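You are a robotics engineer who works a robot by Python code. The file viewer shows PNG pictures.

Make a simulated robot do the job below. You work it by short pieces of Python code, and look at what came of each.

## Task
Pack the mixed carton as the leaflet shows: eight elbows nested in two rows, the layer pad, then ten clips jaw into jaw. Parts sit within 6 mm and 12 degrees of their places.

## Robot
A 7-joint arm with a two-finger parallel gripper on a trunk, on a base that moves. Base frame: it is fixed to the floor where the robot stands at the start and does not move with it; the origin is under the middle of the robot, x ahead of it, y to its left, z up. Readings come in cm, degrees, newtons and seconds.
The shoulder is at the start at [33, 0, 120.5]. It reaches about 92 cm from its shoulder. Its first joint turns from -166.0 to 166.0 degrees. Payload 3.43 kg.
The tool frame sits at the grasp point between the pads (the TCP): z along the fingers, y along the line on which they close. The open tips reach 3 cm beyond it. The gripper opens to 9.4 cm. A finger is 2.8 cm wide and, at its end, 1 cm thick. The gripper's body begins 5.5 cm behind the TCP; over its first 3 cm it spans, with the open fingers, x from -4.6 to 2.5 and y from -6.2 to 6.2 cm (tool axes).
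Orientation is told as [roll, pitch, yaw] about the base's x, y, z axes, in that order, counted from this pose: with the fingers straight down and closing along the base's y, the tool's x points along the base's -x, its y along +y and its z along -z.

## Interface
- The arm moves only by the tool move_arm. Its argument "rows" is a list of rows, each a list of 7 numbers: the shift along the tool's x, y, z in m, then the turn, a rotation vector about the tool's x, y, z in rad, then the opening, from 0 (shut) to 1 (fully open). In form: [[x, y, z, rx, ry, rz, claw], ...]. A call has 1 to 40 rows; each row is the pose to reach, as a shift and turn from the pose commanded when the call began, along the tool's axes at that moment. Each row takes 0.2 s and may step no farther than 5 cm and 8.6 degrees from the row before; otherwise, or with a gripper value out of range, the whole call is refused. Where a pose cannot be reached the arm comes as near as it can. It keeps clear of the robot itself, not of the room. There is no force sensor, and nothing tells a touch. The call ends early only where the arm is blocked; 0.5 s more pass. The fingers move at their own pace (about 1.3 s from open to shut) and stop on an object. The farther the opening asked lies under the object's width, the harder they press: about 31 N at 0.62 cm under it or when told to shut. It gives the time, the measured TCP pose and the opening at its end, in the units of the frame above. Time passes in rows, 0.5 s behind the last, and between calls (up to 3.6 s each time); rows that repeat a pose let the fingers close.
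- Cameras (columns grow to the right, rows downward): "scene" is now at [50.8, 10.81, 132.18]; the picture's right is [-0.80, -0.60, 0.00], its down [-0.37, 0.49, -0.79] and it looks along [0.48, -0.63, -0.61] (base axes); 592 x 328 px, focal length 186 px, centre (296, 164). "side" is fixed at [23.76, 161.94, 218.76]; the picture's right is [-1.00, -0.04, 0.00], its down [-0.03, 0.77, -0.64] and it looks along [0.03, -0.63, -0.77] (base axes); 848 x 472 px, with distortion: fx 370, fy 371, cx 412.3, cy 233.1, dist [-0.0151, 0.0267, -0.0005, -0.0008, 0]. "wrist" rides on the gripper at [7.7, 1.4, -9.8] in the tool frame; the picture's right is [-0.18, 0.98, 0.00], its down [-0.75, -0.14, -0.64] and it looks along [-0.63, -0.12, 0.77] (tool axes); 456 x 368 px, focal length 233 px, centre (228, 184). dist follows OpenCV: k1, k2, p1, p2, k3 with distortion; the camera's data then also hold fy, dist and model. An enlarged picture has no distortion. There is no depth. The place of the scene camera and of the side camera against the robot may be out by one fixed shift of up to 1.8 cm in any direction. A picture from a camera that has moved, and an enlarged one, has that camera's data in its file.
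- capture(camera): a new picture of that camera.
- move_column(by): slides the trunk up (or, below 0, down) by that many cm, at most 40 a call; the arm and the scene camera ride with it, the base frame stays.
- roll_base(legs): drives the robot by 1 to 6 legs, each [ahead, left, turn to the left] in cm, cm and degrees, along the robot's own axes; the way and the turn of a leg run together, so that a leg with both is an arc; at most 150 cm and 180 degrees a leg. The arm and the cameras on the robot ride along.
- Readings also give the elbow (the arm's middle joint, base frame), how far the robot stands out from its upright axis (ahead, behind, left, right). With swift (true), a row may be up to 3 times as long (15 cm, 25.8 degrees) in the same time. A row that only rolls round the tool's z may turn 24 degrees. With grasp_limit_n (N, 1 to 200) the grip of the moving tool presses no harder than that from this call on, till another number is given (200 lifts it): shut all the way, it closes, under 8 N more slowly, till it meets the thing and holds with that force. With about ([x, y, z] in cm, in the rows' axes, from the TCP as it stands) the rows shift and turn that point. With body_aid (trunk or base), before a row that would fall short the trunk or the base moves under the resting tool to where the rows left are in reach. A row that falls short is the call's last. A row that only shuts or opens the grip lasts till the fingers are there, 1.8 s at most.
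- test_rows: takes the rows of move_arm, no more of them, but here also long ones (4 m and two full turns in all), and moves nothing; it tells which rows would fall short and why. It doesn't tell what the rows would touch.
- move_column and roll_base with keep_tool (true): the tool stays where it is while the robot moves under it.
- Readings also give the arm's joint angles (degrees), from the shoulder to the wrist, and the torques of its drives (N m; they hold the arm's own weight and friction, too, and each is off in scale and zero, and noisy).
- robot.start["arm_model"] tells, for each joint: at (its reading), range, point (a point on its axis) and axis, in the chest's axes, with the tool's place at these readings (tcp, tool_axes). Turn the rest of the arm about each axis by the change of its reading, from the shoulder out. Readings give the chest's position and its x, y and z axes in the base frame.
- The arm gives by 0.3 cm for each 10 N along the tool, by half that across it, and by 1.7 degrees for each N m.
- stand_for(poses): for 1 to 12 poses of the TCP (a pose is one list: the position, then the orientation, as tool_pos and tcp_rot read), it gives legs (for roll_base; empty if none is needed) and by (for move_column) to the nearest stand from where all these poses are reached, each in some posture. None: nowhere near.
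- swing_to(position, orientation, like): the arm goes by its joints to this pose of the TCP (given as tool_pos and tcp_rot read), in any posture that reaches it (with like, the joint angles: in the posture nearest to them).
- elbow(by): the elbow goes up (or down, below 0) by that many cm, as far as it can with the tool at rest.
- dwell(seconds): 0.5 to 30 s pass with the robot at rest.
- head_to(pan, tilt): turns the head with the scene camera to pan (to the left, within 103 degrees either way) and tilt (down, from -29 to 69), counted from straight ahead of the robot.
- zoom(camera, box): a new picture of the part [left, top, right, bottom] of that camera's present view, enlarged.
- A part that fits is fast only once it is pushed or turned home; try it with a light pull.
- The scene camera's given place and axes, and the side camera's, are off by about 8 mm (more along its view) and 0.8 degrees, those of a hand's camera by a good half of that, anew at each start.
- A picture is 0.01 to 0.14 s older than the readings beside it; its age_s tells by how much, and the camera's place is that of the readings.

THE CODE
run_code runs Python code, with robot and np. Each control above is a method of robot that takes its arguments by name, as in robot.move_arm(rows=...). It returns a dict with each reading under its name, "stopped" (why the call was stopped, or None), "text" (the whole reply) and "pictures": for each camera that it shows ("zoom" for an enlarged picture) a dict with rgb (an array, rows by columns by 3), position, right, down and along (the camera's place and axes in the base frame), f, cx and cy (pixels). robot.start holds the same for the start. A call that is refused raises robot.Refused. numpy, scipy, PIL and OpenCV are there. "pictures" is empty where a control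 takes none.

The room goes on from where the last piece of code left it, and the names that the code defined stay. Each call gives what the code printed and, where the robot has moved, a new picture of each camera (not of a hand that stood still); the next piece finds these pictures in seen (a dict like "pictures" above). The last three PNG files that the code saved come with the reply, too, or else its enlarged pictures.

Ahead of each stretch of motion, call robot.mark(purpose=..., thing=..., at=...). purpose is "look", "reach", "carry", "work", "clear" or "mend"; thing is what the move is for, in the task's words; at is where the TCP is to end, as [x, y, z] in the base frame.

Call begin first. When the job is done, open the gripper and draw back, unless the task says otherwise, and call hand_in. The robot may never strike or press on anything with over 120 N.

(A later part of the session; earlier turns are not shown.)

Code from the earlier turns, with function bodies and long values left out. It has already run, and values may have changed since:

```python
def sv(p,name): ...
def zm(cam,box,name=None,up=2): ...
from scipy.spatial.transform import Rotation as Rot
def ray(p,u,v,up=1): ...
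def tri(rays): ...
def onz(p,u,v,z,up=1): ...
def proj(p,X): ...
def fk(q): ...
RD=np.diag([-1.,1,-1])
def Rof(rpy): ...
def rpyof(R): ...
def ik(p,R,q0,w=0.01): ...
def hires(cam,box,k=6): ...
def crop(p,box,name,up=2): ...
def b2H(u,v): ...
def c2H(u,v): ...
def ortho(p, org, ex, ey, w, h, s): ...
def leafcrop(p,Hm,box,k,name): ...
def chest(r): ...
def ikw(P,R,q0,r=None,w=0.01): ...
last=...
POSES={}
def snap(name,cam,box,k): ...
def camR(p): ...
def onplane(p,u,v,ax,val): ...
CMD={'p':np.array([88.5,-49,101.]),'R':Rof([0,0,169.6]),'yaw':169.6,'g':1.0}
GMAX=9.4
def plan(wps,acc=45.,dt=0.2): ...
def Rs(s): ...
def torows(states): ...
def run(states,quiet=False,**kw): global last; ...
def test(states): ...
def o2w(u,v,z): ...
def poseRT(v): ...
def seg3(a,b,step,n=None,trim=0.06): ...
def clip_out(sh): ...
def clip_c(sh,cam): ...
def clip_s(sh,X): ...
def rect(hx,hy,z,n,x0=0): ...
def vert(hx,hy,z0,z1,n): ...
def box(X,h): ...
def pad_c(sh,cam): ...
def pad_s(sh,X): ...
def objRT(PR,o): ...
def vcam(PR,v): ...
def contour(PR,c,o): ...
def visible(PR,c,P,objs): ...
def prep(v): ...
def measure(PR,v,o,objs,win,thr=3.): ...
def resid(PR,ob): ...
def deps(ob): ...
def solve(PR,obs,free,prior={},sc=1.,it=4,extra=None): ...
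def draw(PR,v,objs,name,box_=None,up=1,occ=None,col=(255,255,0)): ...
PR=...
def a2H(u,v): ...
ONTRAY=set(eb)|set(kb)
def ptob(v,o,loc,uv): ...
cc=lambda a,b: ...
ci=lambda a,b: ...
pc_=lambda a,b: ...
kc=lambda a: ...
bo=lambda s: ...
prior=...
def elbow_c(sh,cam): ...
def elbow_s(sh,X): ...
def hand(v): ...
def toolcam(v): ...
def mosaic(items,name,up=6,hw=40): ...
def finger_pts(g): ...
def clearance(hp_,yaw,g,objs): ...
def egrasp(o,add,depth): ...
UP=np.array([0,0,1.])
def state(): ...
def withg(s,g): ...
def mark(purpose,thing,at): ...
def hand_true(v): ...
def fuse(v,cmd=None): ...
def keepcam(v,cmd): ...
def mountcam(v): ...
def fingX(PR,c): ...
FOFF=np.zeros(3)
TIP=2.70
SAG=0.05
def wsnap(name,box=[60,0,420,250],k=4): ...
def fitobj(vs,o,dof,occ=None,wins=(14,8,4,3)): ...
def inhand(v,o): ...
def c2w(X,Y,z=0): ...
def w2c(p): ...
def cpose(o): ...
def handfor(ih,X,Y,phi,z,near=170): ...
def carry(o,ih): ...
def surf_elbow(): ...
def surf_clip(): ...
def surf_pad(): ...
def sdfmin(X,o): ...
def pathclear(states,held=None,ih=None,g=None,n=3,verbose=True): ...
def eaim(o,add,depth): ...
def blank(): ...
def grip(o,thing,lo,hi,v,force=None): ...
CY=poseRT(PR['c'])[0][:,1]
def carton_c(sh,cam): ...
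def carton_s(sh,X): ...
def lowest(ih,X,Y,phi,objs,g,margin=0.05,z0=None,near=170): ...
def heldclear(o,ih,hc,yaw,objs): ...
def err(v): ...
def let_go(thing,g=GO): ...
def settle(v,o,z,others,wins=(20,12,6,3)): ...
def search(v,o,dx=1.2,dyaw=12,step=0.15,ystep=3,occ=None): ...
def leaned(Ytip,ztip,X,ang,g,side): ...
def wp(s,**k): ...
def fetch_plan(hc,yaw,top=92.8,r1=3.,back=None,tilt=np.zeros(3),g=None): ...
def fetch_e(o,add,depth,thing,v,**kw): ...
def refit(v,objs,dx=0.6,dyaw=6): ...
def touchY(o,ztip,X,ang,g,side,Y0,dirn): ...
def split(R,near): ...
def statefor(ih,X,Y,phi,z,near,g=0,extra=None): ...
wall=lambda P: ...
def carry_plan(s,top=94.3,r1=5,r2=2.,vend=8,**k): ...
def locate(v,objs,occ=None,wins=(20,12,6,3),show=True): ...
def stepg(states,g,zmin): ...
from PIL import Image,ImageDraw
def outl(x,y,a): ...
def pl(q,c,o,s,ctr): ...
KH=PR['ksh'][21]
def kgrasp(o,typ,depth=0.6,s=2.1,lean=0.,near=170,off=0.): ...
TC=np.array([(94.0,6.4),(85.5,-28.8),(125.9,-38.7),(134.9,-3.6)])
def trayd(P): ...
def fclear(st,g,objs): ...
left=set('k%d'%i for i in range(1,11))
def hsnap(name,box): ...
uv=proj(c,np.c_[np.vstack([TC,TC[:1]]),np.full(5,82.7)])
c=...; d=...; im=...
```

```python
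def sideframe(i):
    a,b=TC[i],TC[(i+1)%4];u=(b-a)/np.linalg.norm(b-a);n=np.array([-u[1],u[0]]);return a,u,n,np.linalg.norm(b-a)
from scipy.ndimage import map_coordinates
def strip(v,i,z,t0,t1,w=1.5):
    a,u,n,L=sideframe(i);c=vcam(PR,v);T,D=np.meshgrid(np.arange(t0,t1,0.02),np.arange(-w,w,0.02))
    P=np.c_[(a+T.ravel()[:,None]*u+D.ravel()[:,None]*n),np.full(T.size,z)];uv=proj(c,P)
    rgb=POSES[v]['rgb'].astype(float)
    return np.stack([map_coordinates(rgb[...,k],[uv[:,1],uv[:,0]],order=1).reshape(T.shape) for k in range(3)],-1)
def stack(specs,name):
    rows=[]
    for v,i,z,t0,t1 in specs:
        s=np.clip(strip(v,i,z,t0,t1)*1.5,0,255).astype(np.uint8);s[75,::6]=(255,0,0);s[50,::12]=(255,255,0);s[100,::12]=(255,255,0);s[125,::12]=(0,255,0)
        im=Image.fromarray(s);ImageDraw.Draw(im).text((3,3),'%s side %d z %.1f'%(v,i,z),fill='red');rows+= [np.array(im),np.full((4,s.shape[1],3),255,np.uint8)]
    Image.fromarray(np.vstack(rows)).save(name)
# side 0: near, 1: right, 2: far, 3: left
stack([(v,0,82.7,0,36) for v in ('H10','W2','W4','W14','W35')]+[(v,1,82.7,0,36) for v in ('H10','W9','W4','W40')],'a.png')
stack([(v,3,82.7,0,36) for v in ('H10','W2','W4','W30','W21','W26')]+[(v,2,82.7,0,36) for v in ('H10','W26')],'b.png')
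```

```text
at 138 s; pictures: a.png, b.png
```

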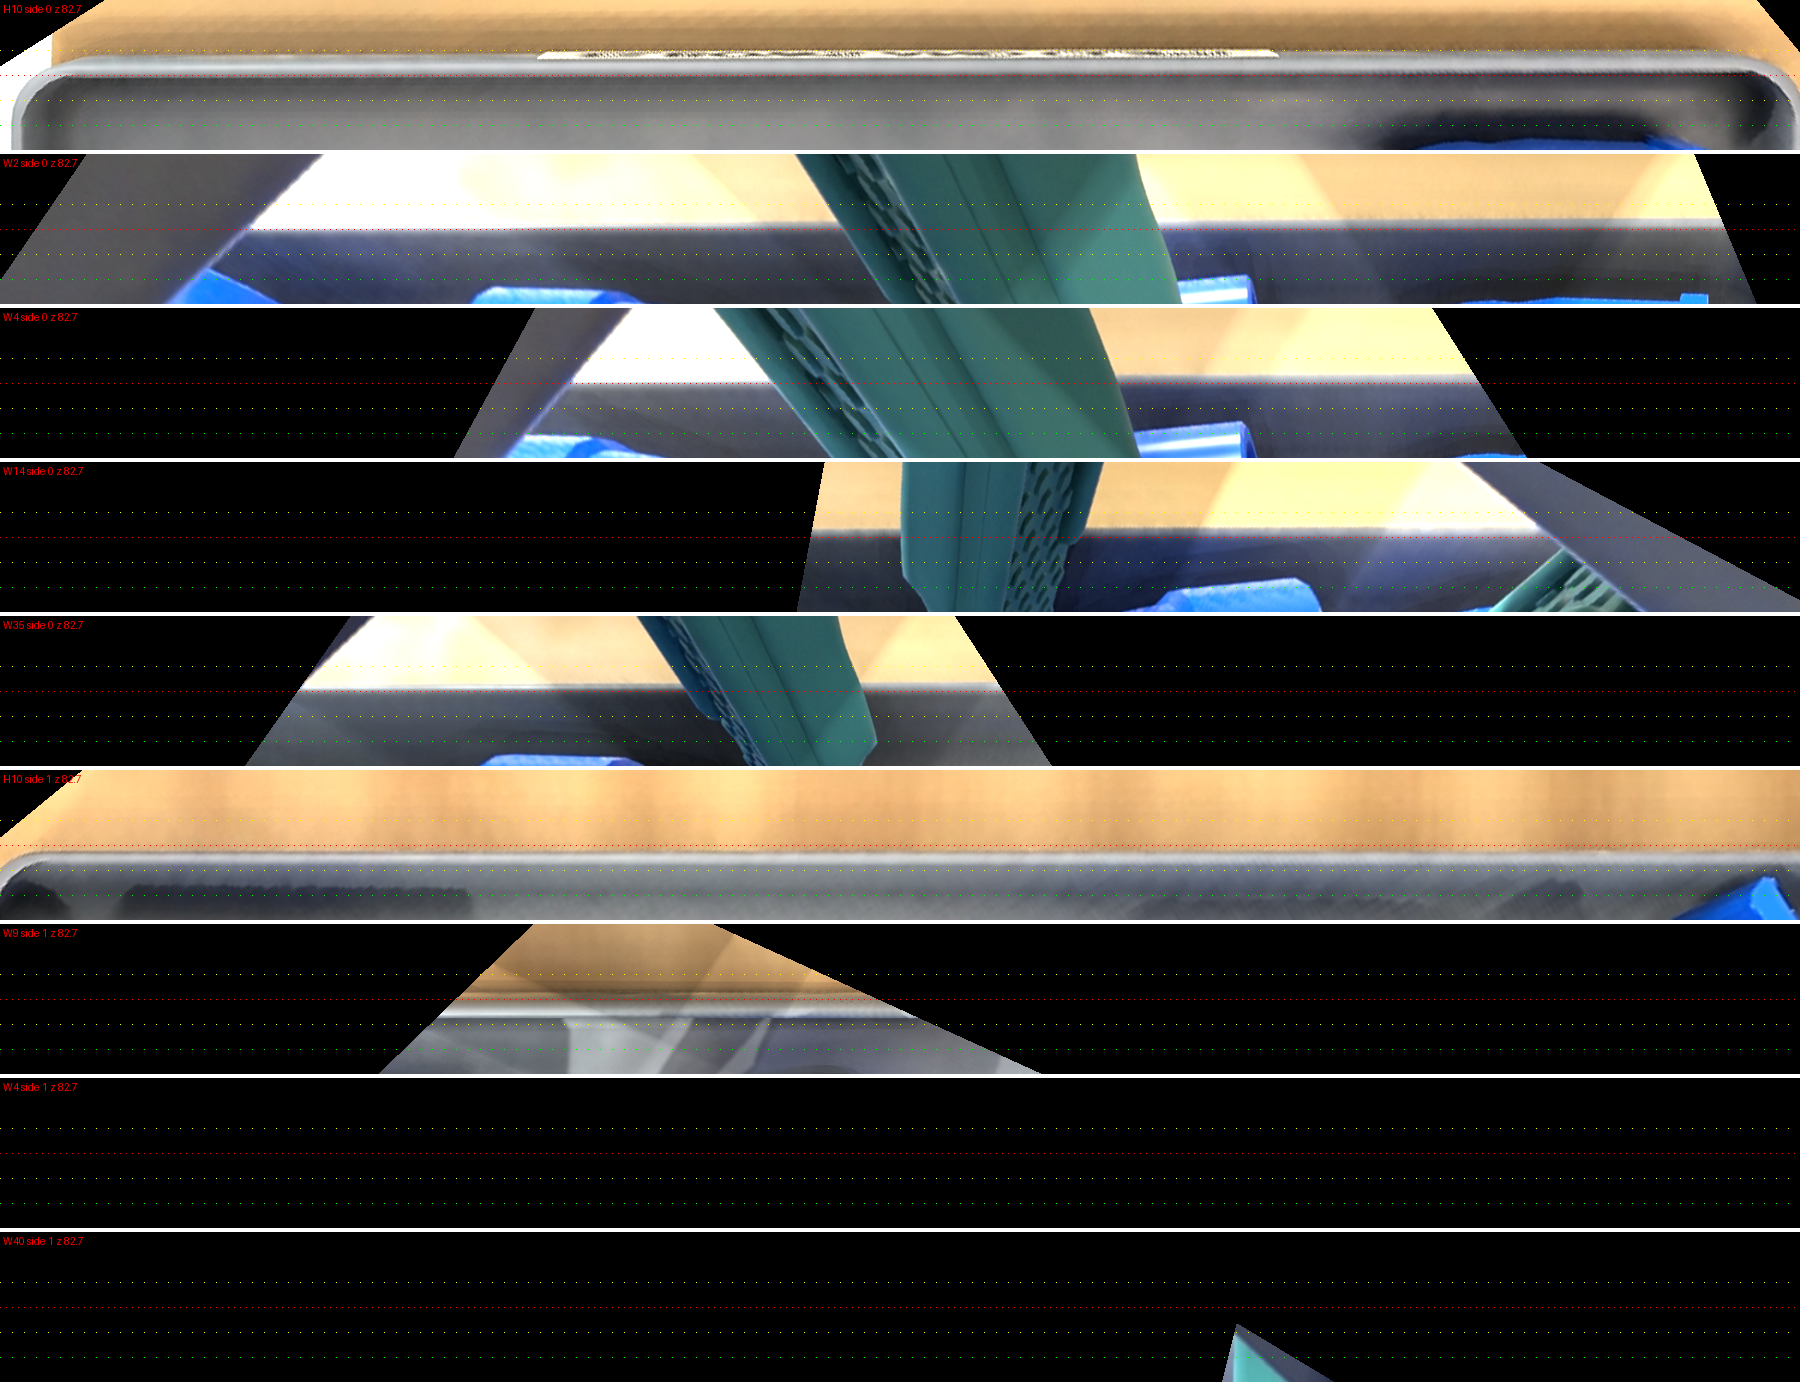

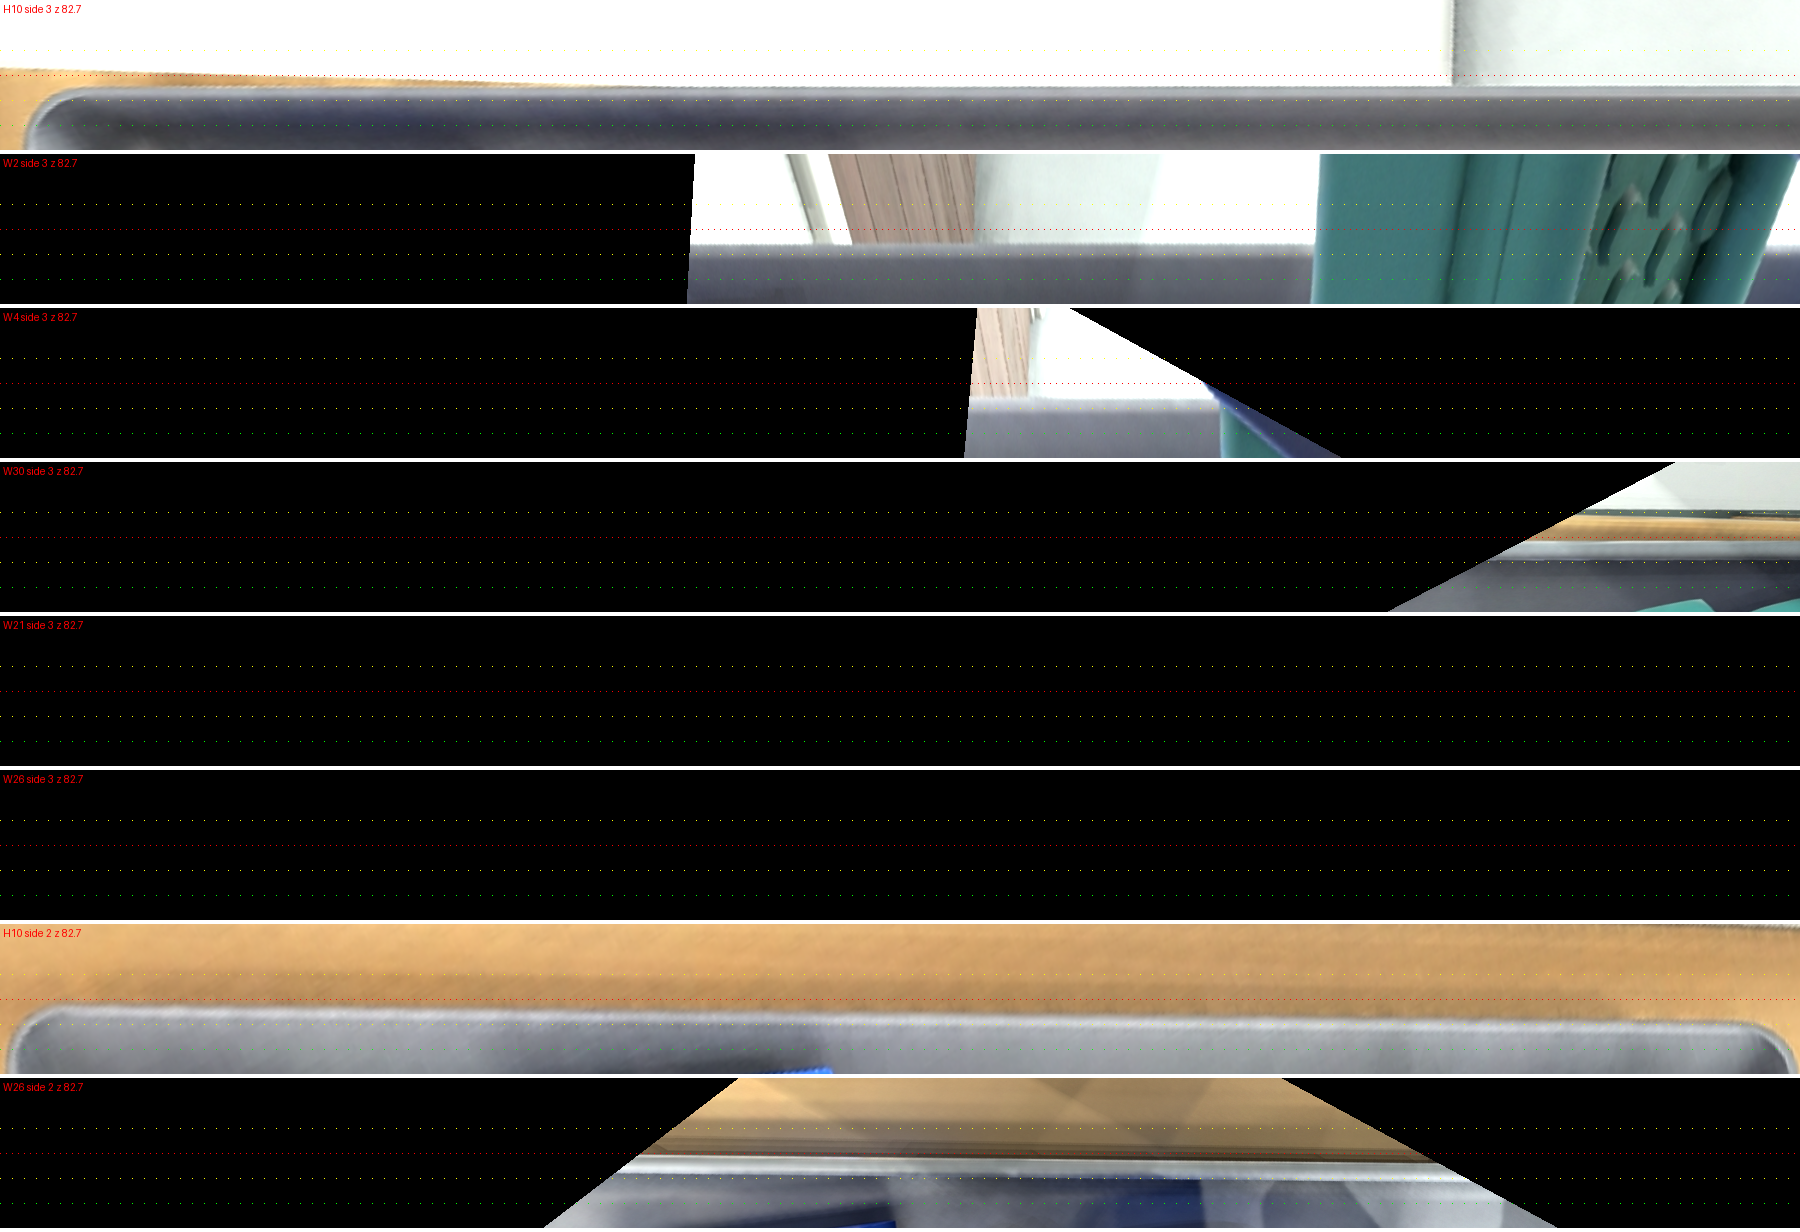

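```python
let_go('layer pad',6.9)
wsnap('W48',[0,0,456,260]);locate('W48',['c'])
print(fitobj(['W48'],'p',range(6),wins=(10,6,3)),cpose('p'))
st=kgrasp('k1','B',depth=0.65,near=80)
S=fetch_plan(st[:3]+2.0*UP,st[3],top=92.6)
test(S);pathclear(S)
hsnap('H11',[335,80,475,205]);draw(PR,'H11',['c','p'],'a.png')
```

```text
t 140.0 rows 1 cmd [ 83.938 -48.927  89.167  79.568   6.9  ] got [83.95, -48.99, 89.17] [0.1, 0.0, 79.6] gap 6.92 q [104.6, 86.8, -104.2, 119.8, -99.8, 79.4, 106.1] stopped None
W48 hand [ 83.938 -48.956  89.146] [ 0.076 -0.056 79.601] minus cmd [ 0.001 -0.029 -0.021] {'c': 0.38}
(0.19, 0.96) [-0.02   0.02   0.085 85.736 -0.036  0.016]
12 every row is in reach
clear {'f:p': (0.93, 0), 'f:e7': (1.21, 0), 'f:e6': (1.23, 0), 'f:k1': (1.35, 11), 'f:e3': (1.37, 0), 'f:e2': (1.38, 0)}
at 140 s; pictures: scene, wrist, side, a.png
```

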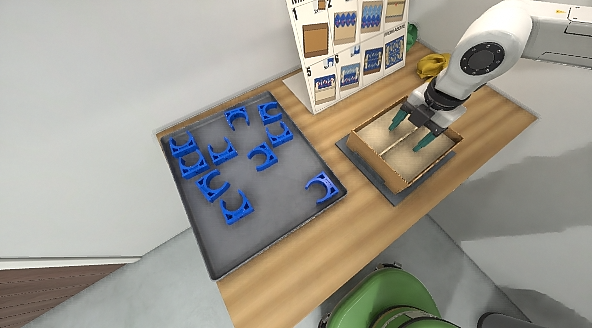

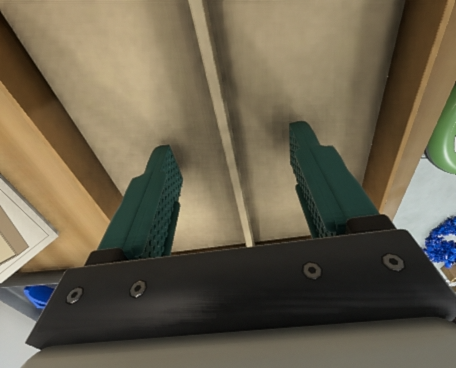

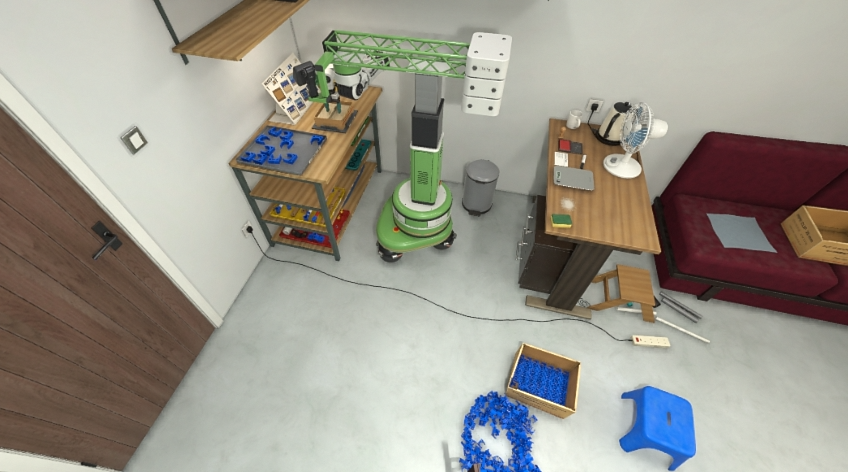

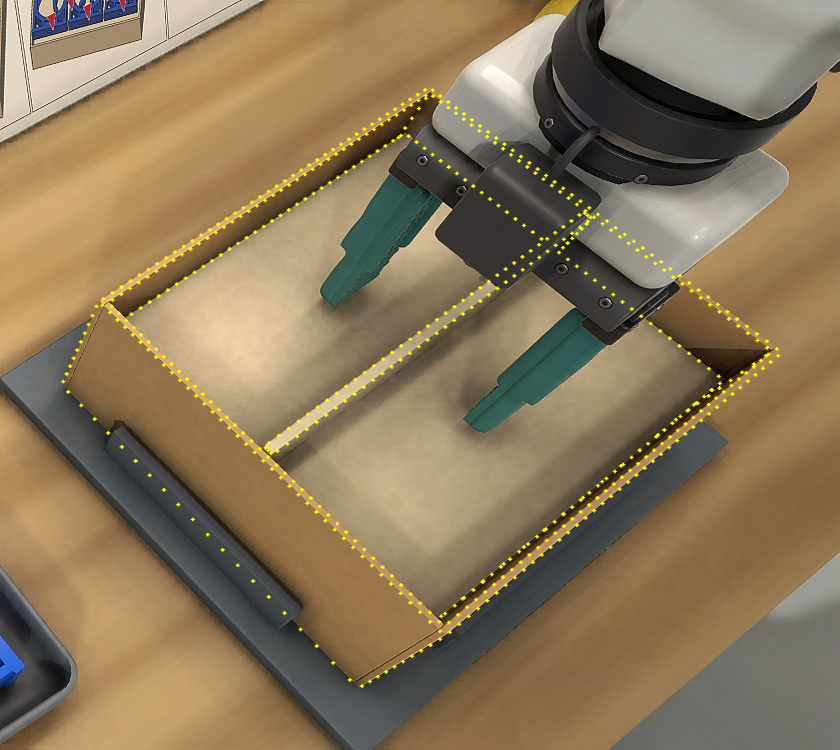

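```python
mark('reach','clip',st[:3])
run(S)
def look_clip(v,o,box=[60,0,420,250]):
    wsnap(v,box);b=PR[o].copy()
    near=[k for k in ONTRAY if np.linalg.norm(PR[k][:2]-CMD['p'][:2])<16]
    locate(v,near)
    print(o,fitobj([v],o,[0,1,2],wins=(10,5,3)),PR[o][:3]-b[:3],'hand err',err(v))
    R,t=inhand(v,o);print('clip in hand',t,Rot.from_matrix(RD@R).as_euler('ZYX',degrees=True))
look_clip('W49','k1');draw(PR,'W49',['k1'],'a.png')
```

```text
t 142.8 rows 12 cmd [ 91.077 -25.692  87.017  78.356   6.9  ] got [91.06, -25.77, 87.07] [-0.1, 0.1, 78.6] gap 6.92 q [67.7, 78.3, -106.4, 132.8, -109.8, 86.3, 158.0] stopped None
W49 hand [ 91.078 -25.788  86.979] [-0.043  0.05  78.527] minus cmd [ 0.001 -0.096 -0.038] {'k1': 0.26}
k1 (0.16, 0.95) [-0.005  0.002 -0.118] hand err [ 0.001 -0.096  0.012]
clip in hand [2.001 0.035 5.173] [-0.289 -0.05   0.043]
at 143 s; pictures: scene, wrist, side, a.png
```

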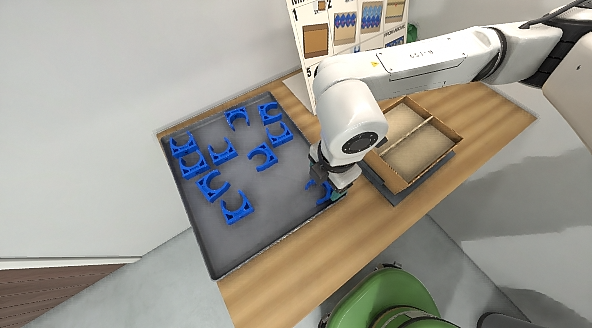

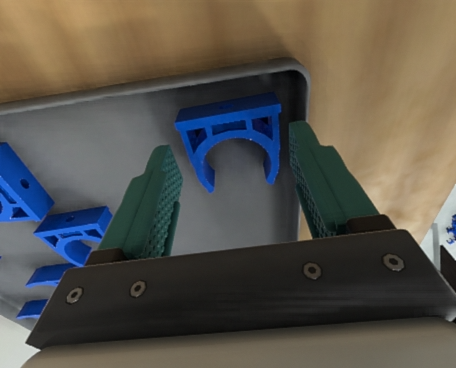

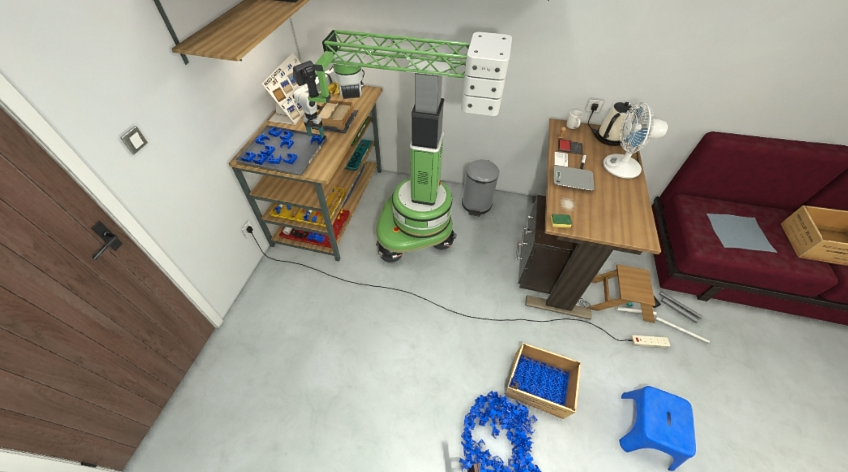

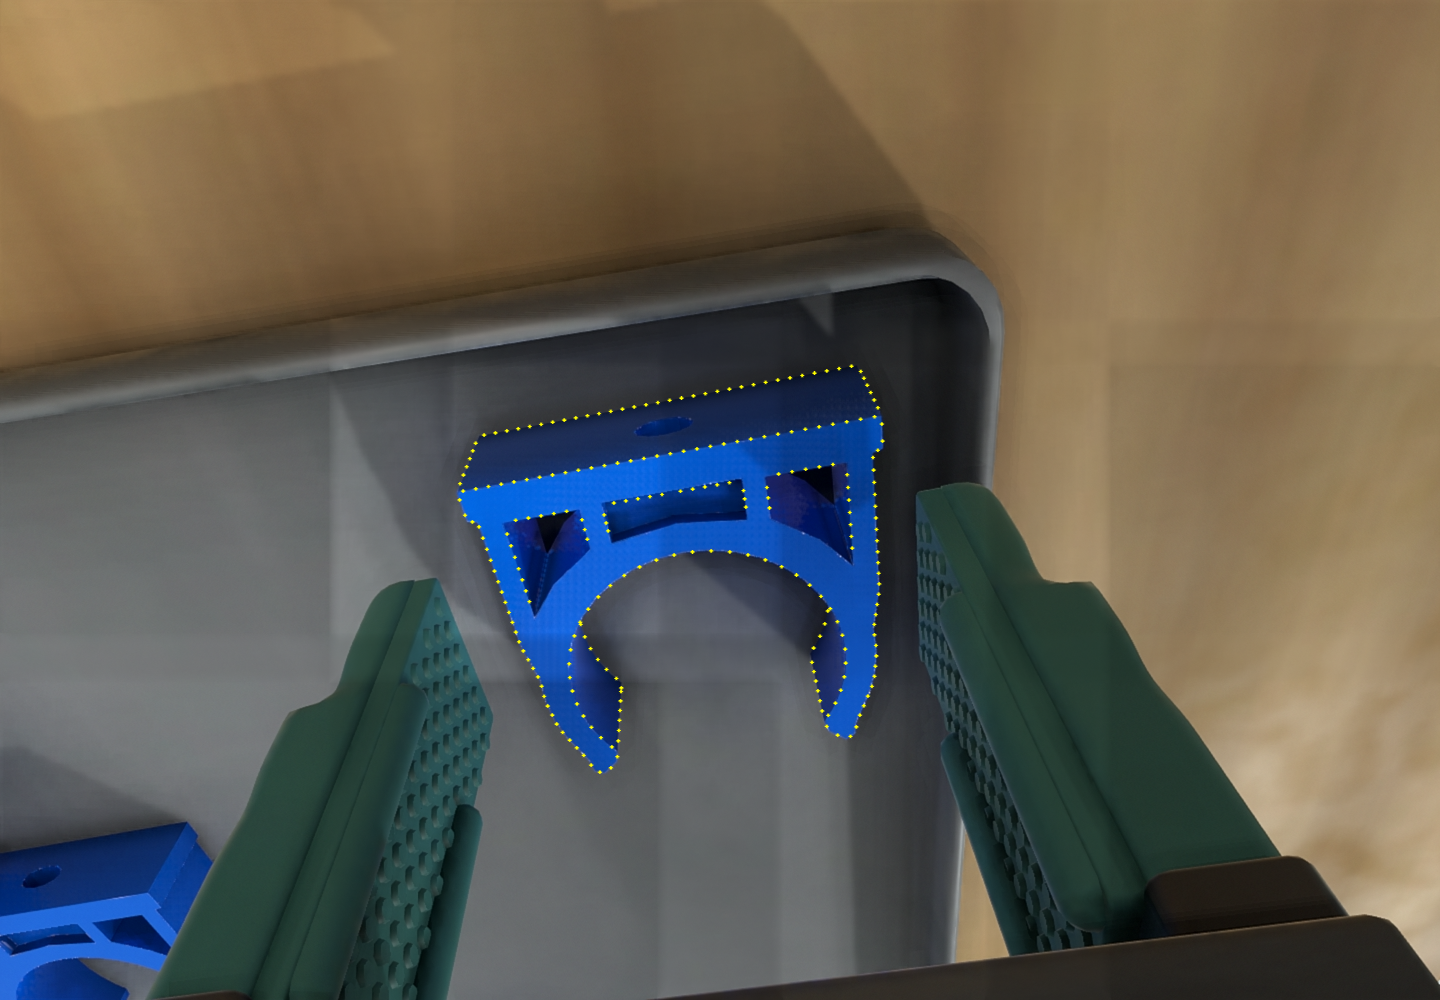

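```python
def bp(v,uv,z):
    c=vcam(PR,v);best=None
    from scipy.optimize import least_squares
    r=least_squares(lambda x:proj(c,np.array([[x[0],x[1],z]]))[0]-uv,CMD['p'][:2]);return np.r_[r.x,z]
R,t=objRT(PR,'k1')
ds=[((bp('W49',np.array(u),82.45)-t)@R)[:2] for u in ((988,340),(979,470))];print(ds)
assert min(abs(x[1]) for x in ds)>6.92/2+1.06+0.05
st=kgrasp('k1','B',depth=0.65,near=80);st[:2]-=0.7*err('W49')[:2]
run(plan([wp(st,v=6)]))
IH=grip('k1','clip',5.9,6.4,'W50',force=15)
draw(PR,'W50',['k1'],'a.png')
```

```text
[array([-0.644,  4.944]), array([1.375, 4.866])]
t 143.7 rows 3 cmd [ 91.076 -25.624  85.017  78.238   6.9  ] got [91.07, -25.62, 84.99] [0.0, 0.1, 78.1] gap 6.92 q [67.7, 76.7, -109.0, 131.5, -112.7, 85.2, 158.1] stopped None
t 144.8 rows 1 cmd [ 91.076 -25.624  85.017  78.238   0.   ] got [91.11, -25.64, 84.98] [0.0, 0.1, 78.1] gap 6.53 q [67.7, 76.7, -109.0, 131.4, -112.6, 85.2, 158.0] stopped None
Traceback (most recent call last):
  File "code87", line 10, in <module>
    IH=grip('k1','clip',5.9,6.4,'W50',force=15)
  File "code40", line 6, in grip
    assert lo<r['finger_gap']<hi and abs(r['tool_pos'][2]-CMD['p'][2])<0.35,'odd grip'
           ^^^^^^^^^^^^^^^^^^^^^^^^^^^^^^^^^^^^^^^^^^^^^^^^^^^^^^^^^^^^^^^^
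AssertionError: odd grip
at 145 s; pictures: scene, wrist, side
```

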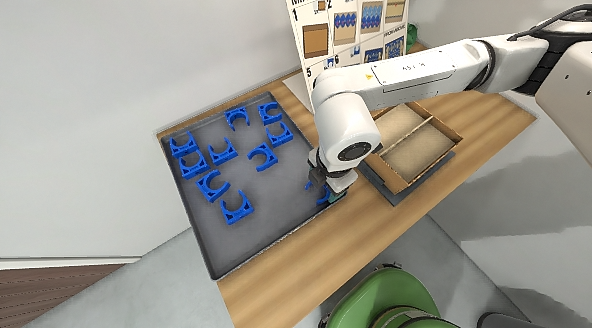

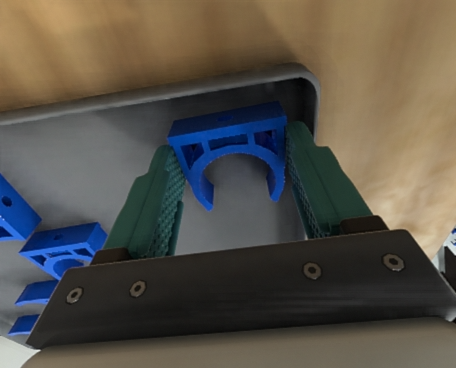

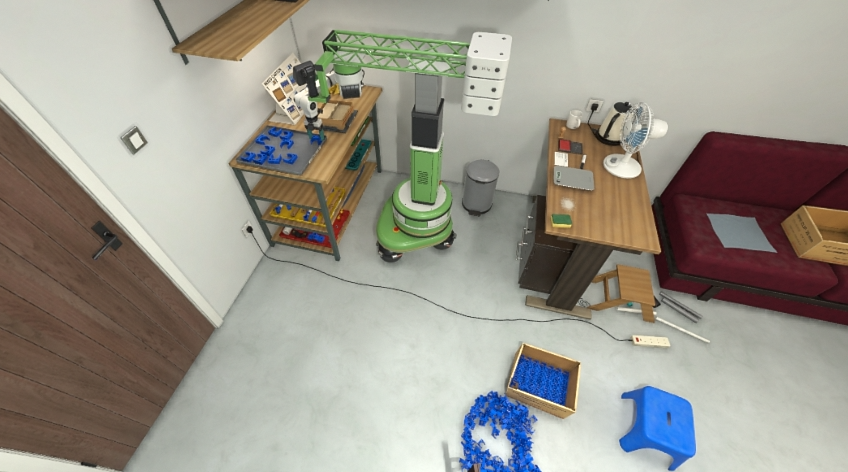

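```python
def held(o,v,box=[110,40,370,250]):
    z=objRT(PR,o)[1][2];
    wsnap(v,box)
    near=[k for k in ONTRAY if k!=o and np.linalg.norm(PR[k][:2]-CMD['p'][:2])<16]
    if o in ONTRAY: ONTRAY.discard(o);PR[o][3]=z
    if near: locate(v,near)
    print(fitobj([v],o,range(6),wins=(16,10,5,3)))
    ih=inhand(v,o);print('in hand',ih[1],Rot.from_matrix(RD@ih[0]).as_euler('ZYX',degrees=True));return ih
IH=held('k1','W50');print(PR['k1'])
draw(PR,'W50',['k1'],'a.png')
p=hires('wrist',[150,90,330,230],6);Image.fromarray(p['rgb']).save('b.png')
```

```text
(0.22, 0.94)
in hand [ 2.119 -0.007  3.154] [0.241 0.004 0.002]
[ 90.647 -27.709  78.373  81.827   0.014   0.064]
at 145 s; pictures: a.png, b.png
```

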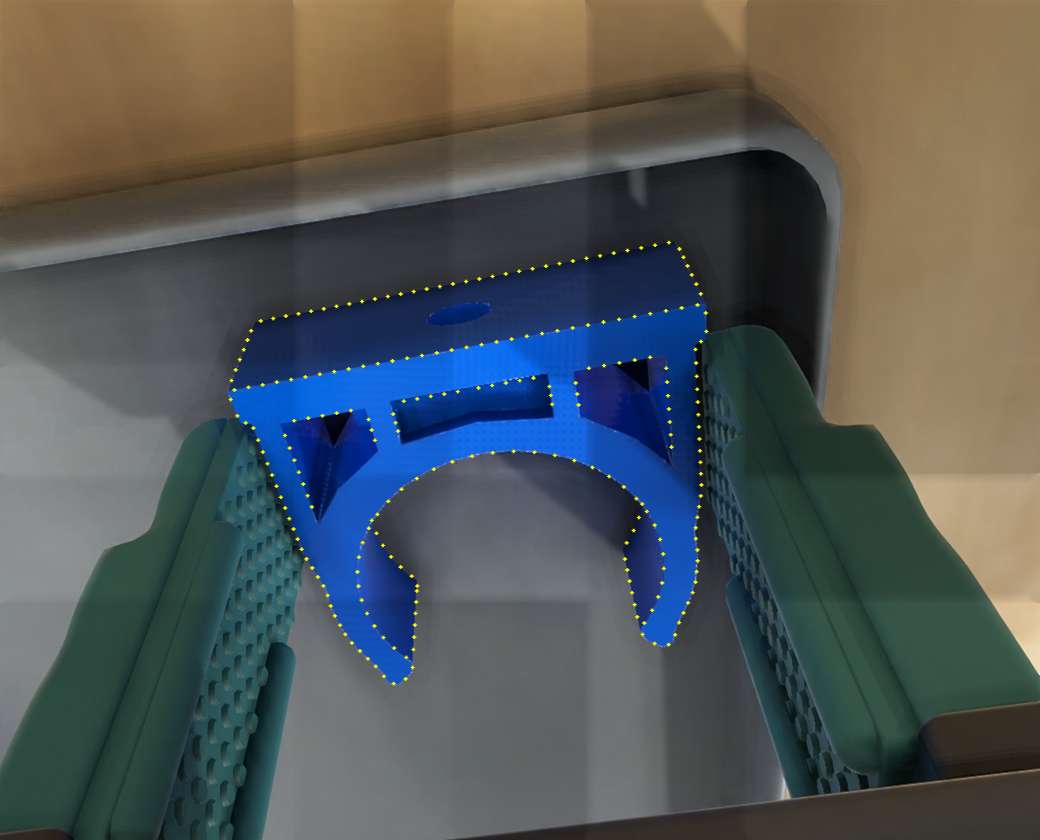

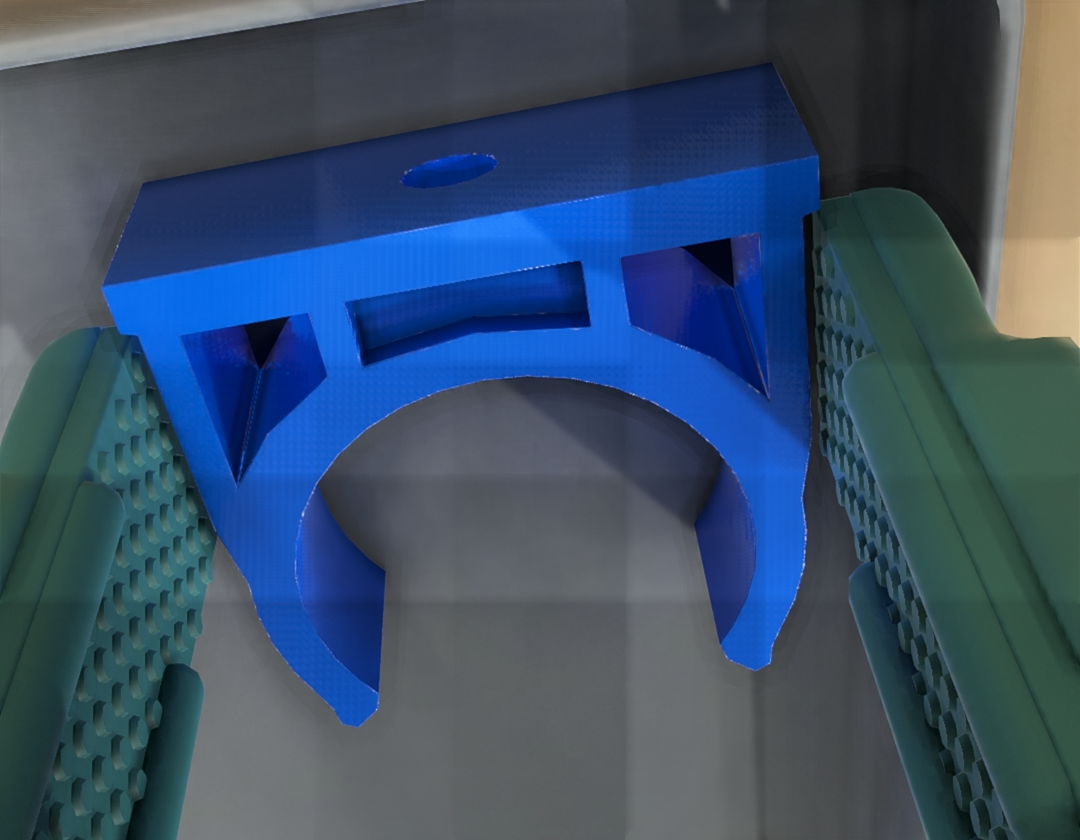

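```python
KZ=85.74+KH/2;PLACED=[]
def to_hover(o,ih,X,Y,phi,near=170,z=89.65,top=94.0,r1=5,go=True):
    s=statefor(ih,X,Y,phi,z,near);S=carry_plan(s,top=top,r1=r1,r2=1.2,vend=8)
    c=pathclear(S,held=o,ih=ih,g=6.55);test(S)
    if go:
        assert min(v[0] for k,v in c.items())>0.2
        mark('carry','clip',statefor(ih,X,Y,phi,KZ,near)[:3]);run(S)
    return S
def look_hover(v,o,ih,box=[20,0,440,250]):
    carry(o,ih);wsnap(v,box);locate(v,['c','p']+PLACED)
    print(fitobj([v],o,range(6),wins=(10,5,3)),cpose(o),'hand err',err(v))
    ih=inhand(v,o);print('in hand',ih[1],Rot.from_matrix(RD@ih[0]).as_euler('ZYX',degrees=True))
    draw(PR,v,['c','p',o]+PLACED,'a.png');return ih
to_hover('k1',IH,8.87,0,180)
IH=look_hover('W51','k1',IH)
```

```text
clear {'h:c': (0.49, 17), 'h:p': (1.58, 13), 'f:c': (2.06, 17), 'h:e3': (3.06, 17), 'h:e6': (3.09, 17), 'f:p': (3.14, 12)}
18 every row is in reach
t 148.9 rows 18 cmd [ 90.585 -50.122  92.854 169.434   0.   ] got [90.68, -50.03, 92.95] [-0.2, 0.1, 169.3] gap 6.53 q [94.1, 90.9, -100.3, 111.7, -92.9, 80.1, 17.5] stopped None
W51 hand [ 90.569 -50.096  92.918] [ -0.143   0.002 169.392] minus cmd [-0.016  0.025  0.064] {'c': 0.34, 'p': 0.51}
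(0.33, 0.94) [  8.846   0.031 179.906  89.751  -0.221   0.008] hand err [-0.016  0.025  0.114]
in hand [ 2.115 -0.01   3.167] [ 0.189  0.006 -0.078]
at 149 s; pictures: scene, wrist, side, a.png
```

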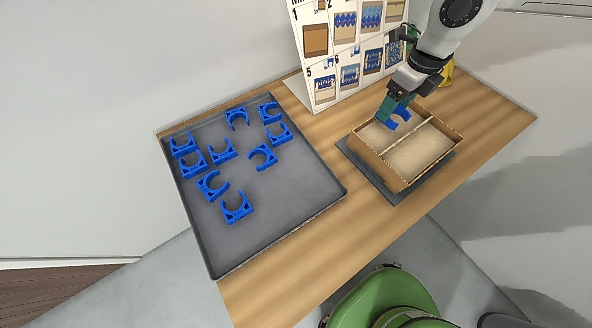

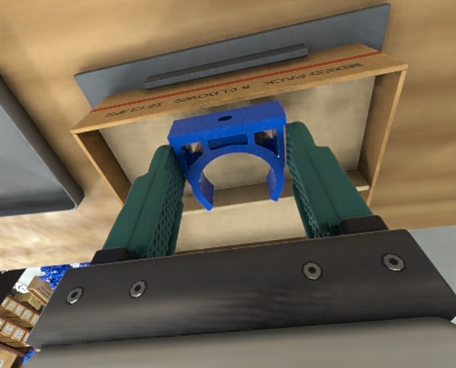

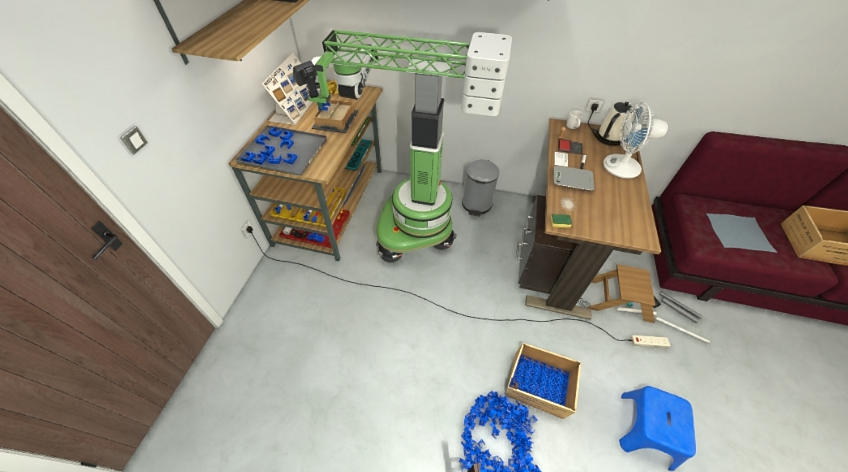

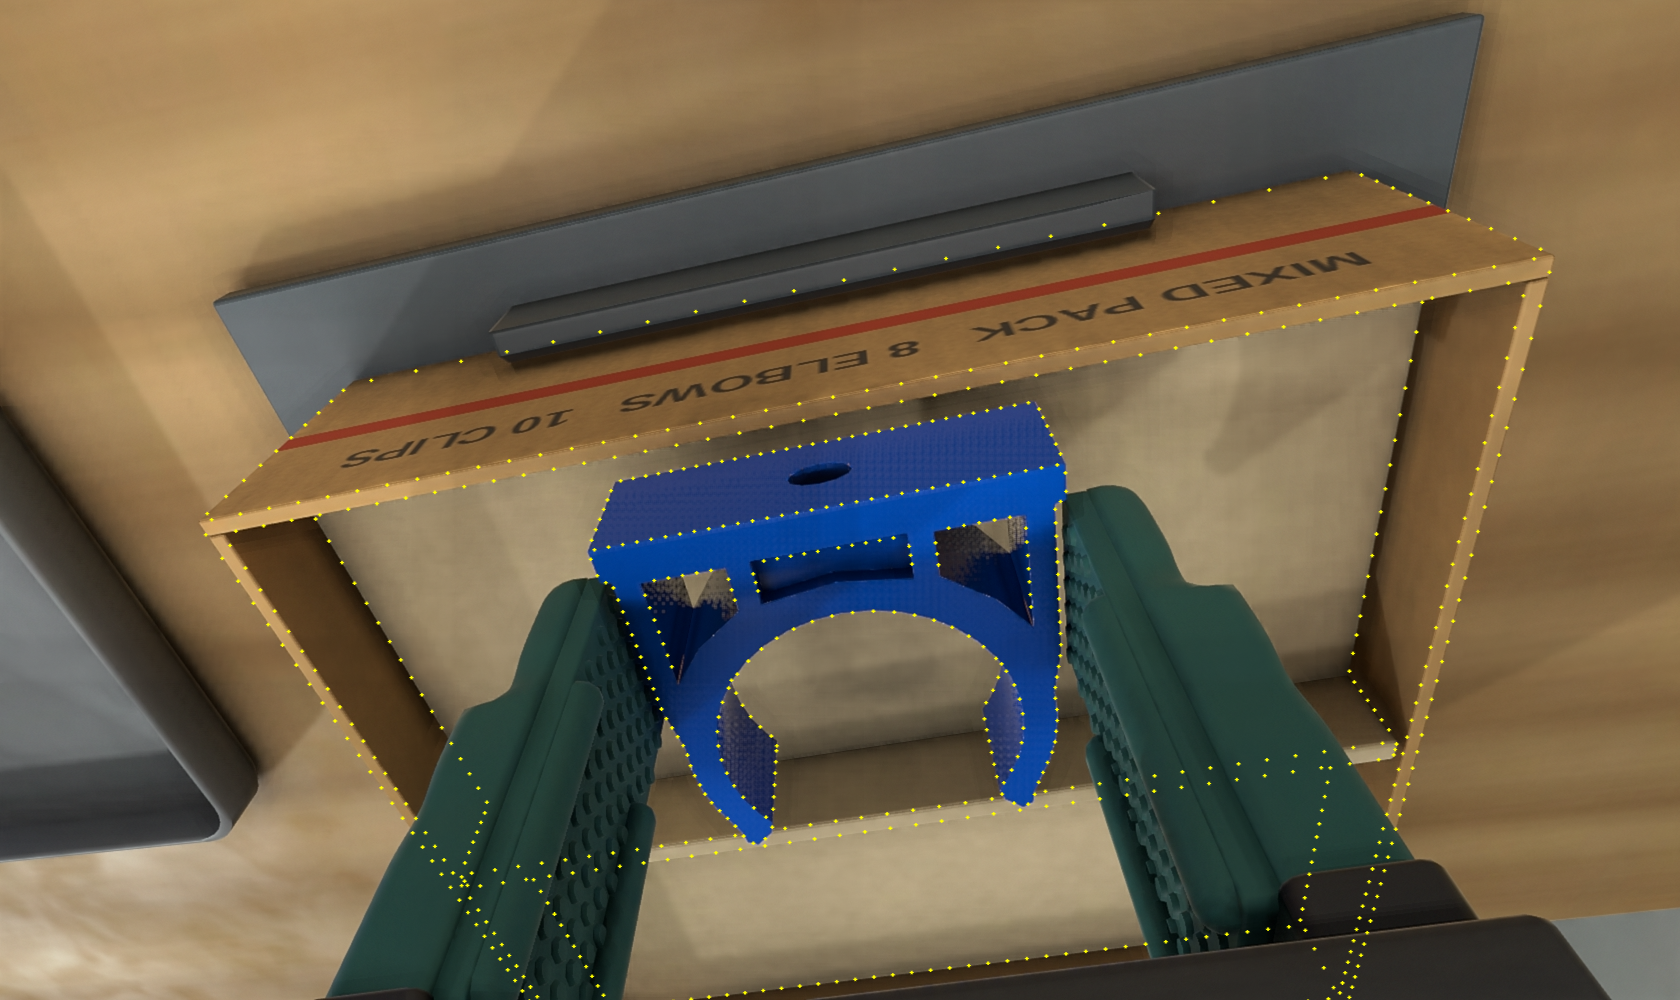

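```python
def lower(v,o,ih,X,Y,phi,z,near=170,vel=4.,k=0.7):
    s=statefor(ih,X,Y,phi,z,near);e=err(v);s[:2]-=k*e[:2];s[2]-=0.4*e[2]
    p0=CMD['p'];w=[]
    if np.linalg.norm(s[:2]-p0[:2])>0.06 or abs(s[3]-CMD['yaw'])>0.6:
        m=s.copy();m[2]=p0[2]-0.3;w.append(wp(m,v=2,r=0.15))
    S=plan(w+[wp(s,v=vel)]);pathclear(S,held=o,ih=ih,g=6.55)
    r=run(S);print('torques',r['joint torques']);return r
print(last['joint torques'])
lower('W51','k1',IH,8.87,0,180,KZ+0.02)
IH=look_hover('W52','k1',IH)
```

```text
[1.14, 17.95, 10.14, 0.12, 0.72, -0.36, 0.08]
clear {'h:p': (-0.02, 4), 'h:c': (0.12, 4), 'h:e3': (0.24, 4), 'h:e6': (0.27, 4), 'f:c': (0.82, 4), 'f:p': (1.55, 4)}
t 150.2 rows 5 cmd [ 90.601 -50.14   90.041 169.486   0.   ] got [90.59, -50.31, 90.17] [-0.1, 0.1, 169.3] gap 6.53 q [93.7, 88.6, -103.1, 110.5, -95.8, 78.2, 17.5] stopped None
torques [0.08, 17.5, 9.98, 0.53, 0.7, -0.34, 0.1]
W52 hand [ 90.613 -50.204  90.081] [ -0.101   0.036 169.347] minus cmd [ 0.012 -0.064  0.04 ] {'c': 0.43, 'p': 0.56}
(0.44, 0.74) [  8.935  -0.07  179.915  86.9    -0.122  -0.5  ] hand err [ 0.012 -0.064  0.09 ]
in hand [ 2.141 -0.012  3.182] [ 0.242 -0.537 -0.021]
at 150 s; pictures: scene, wrist, side, a.png
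```

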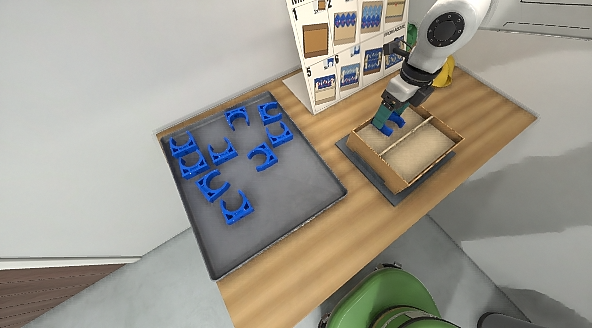

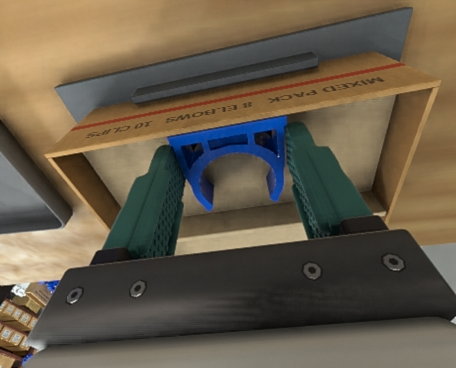

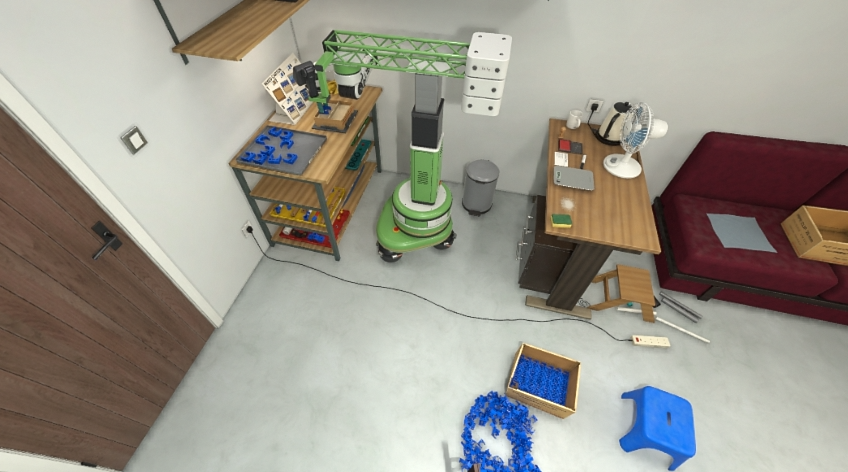

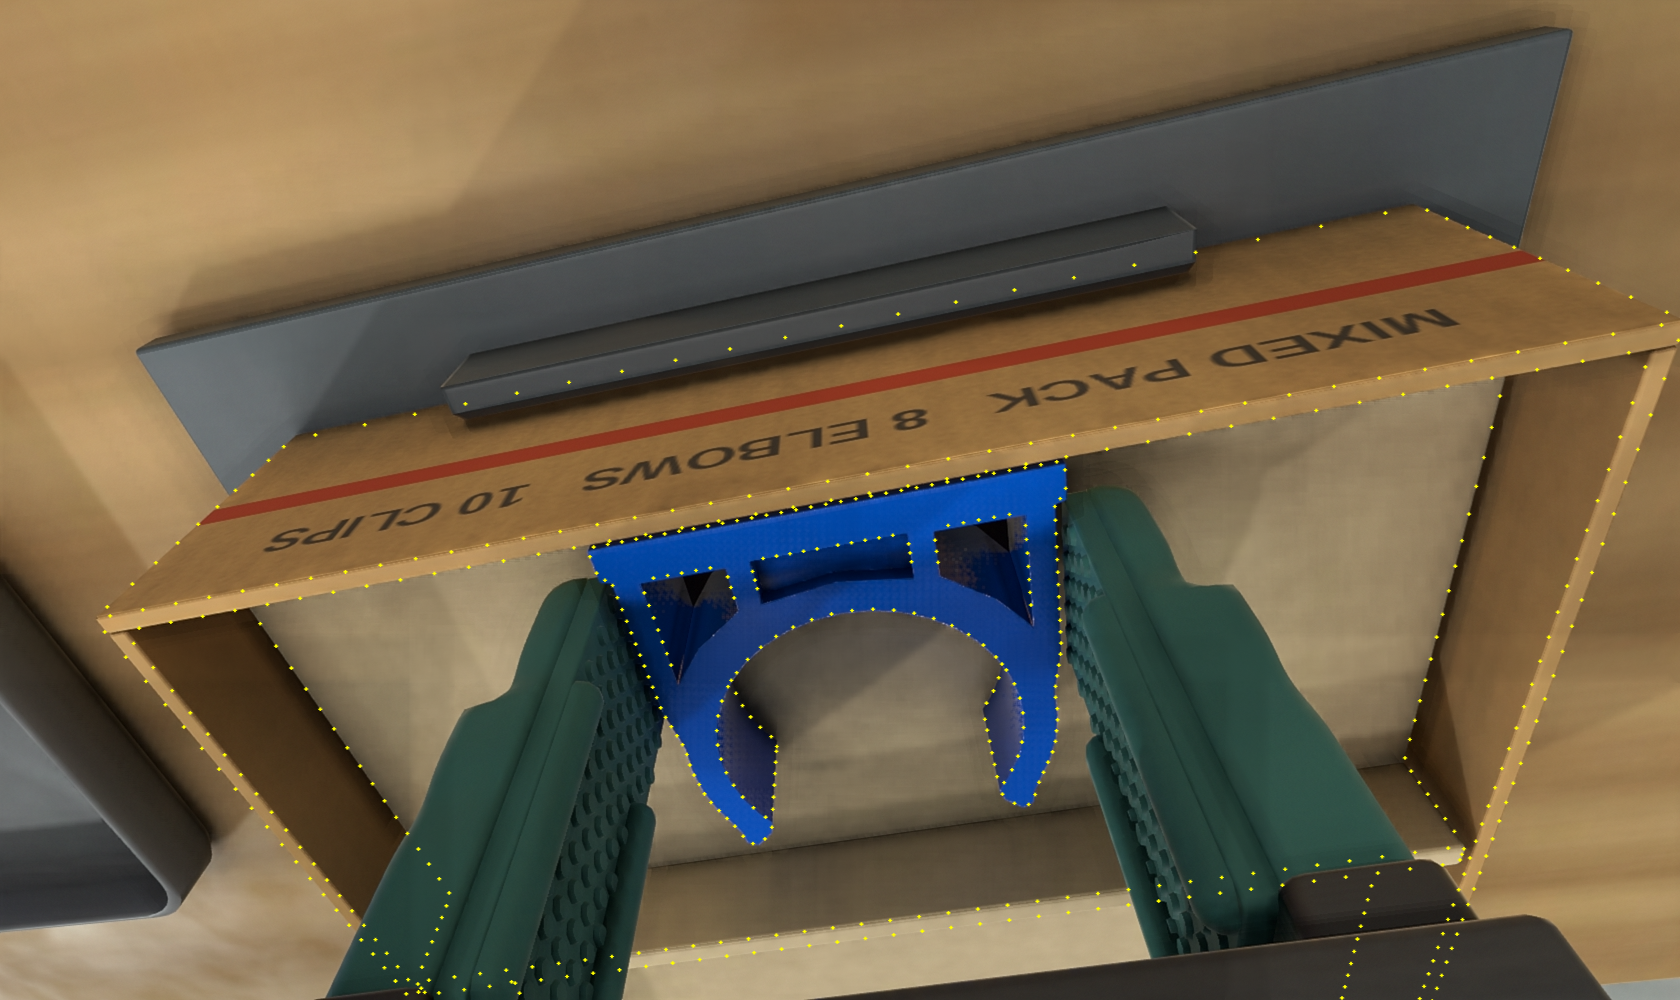

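```python
def release(o,v,g):
    let_go('clip',g);PR[o][3]=KZ;PR[o][4:]=0
    wsnap(v,[20,0,440,250]);locate(v,['c','p']+PLACED)
    print(fitobj([v],o,[0,1,2],wins=(20,12,6,3)),cpose(o));b=PR[o].copy()
    print('6dof',fitobj([v],o,range(6),wins=(5,3)),cpose(o));PR[o]=b
    if o not in PLACED: PLACED.append(o)
    draw(PR,v,['c','p']+PLACED,'a.png')
def fetch(o,typ,v,near,depth=0.55,lean=0,top=92.8):
    st=kgrasp(o,typ,depth=depth,near=near,lean=lean)
    S=fetch_plan(st[:3]+2.0*UP,st[3],top=top,tilt=st[5:8],r1=2.5)
    test(S);c=pathclear(S);assert min(x[0] for x in c.values())>0.02
    mark('reach','clip',st[:3]);run(S);look_clip(v,o);draw(PR,v,[k for k in ONTRAY],'b.png')
release('k1','W53',7.1)
fetch('k4','B','W54',80)
```

```text
t 151.0 rows 1 cmd [ 90.601 -50.14   90.041 169.486   7.1  ] got [90.5, -50.2, 89.94] [-0.2, 0.1, 169.3] gap 7.14 q [93.7, 88.6, -103.2, 110.7, -95.9, 78.2, 17.5] stopped None
W53 hand [ 90.55  -50.152  90.026] [ -0.143   0.009 169.34 ] minus cmd [-0.051 -0.012 -0.015] {'c': 0.39, 'p': 0.46}
(0.46, 0.86) [  8.837  -0.024 179.889  86.85    0.      0.   ]
6dof (0.29, 0.93) [  8.842  -0.027 179.863  86.875   0.005  -0.007]
17 every row is in reach
clear {'f:k1': (0.28, 0), 'f:c': (0.68, 1), 'f:k4': (1.45, 16), 'f:k10': (1.71, 16), 'f:k7': (1.71, 16), 'f:p': (1.83, 0)}
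t 154.7 rows 17 cmd [108.664 -21.257  87.117  80.132   7.1  ] got [108.75, -21.27, 87.12] [0.0, 0.0, 80.2] gap 7.14 q [43.6, 79.6, -98.7, 101.0, -102.0, 83.6, 148.0] stopped None
W54 hand [108.647 -21.3    87.126] [ 0.022 -0.017 80.056] minus cmd [-0.017 -0.043  0.009] {'k5': 0.25, 'k10': 0.15, 'k4': 0.25, 'k7': 0.23}
k4 (0.18, 0.93) [ 0.001 -0.002  0.063] hand err [-0.017 -0.043  0.059]
clip in hand [ 2.058 -0.016  5.318] [ 0.139  0.017 -0.022]
at 155 s; pictures: scene, wrist, side, a.png, b.png
```

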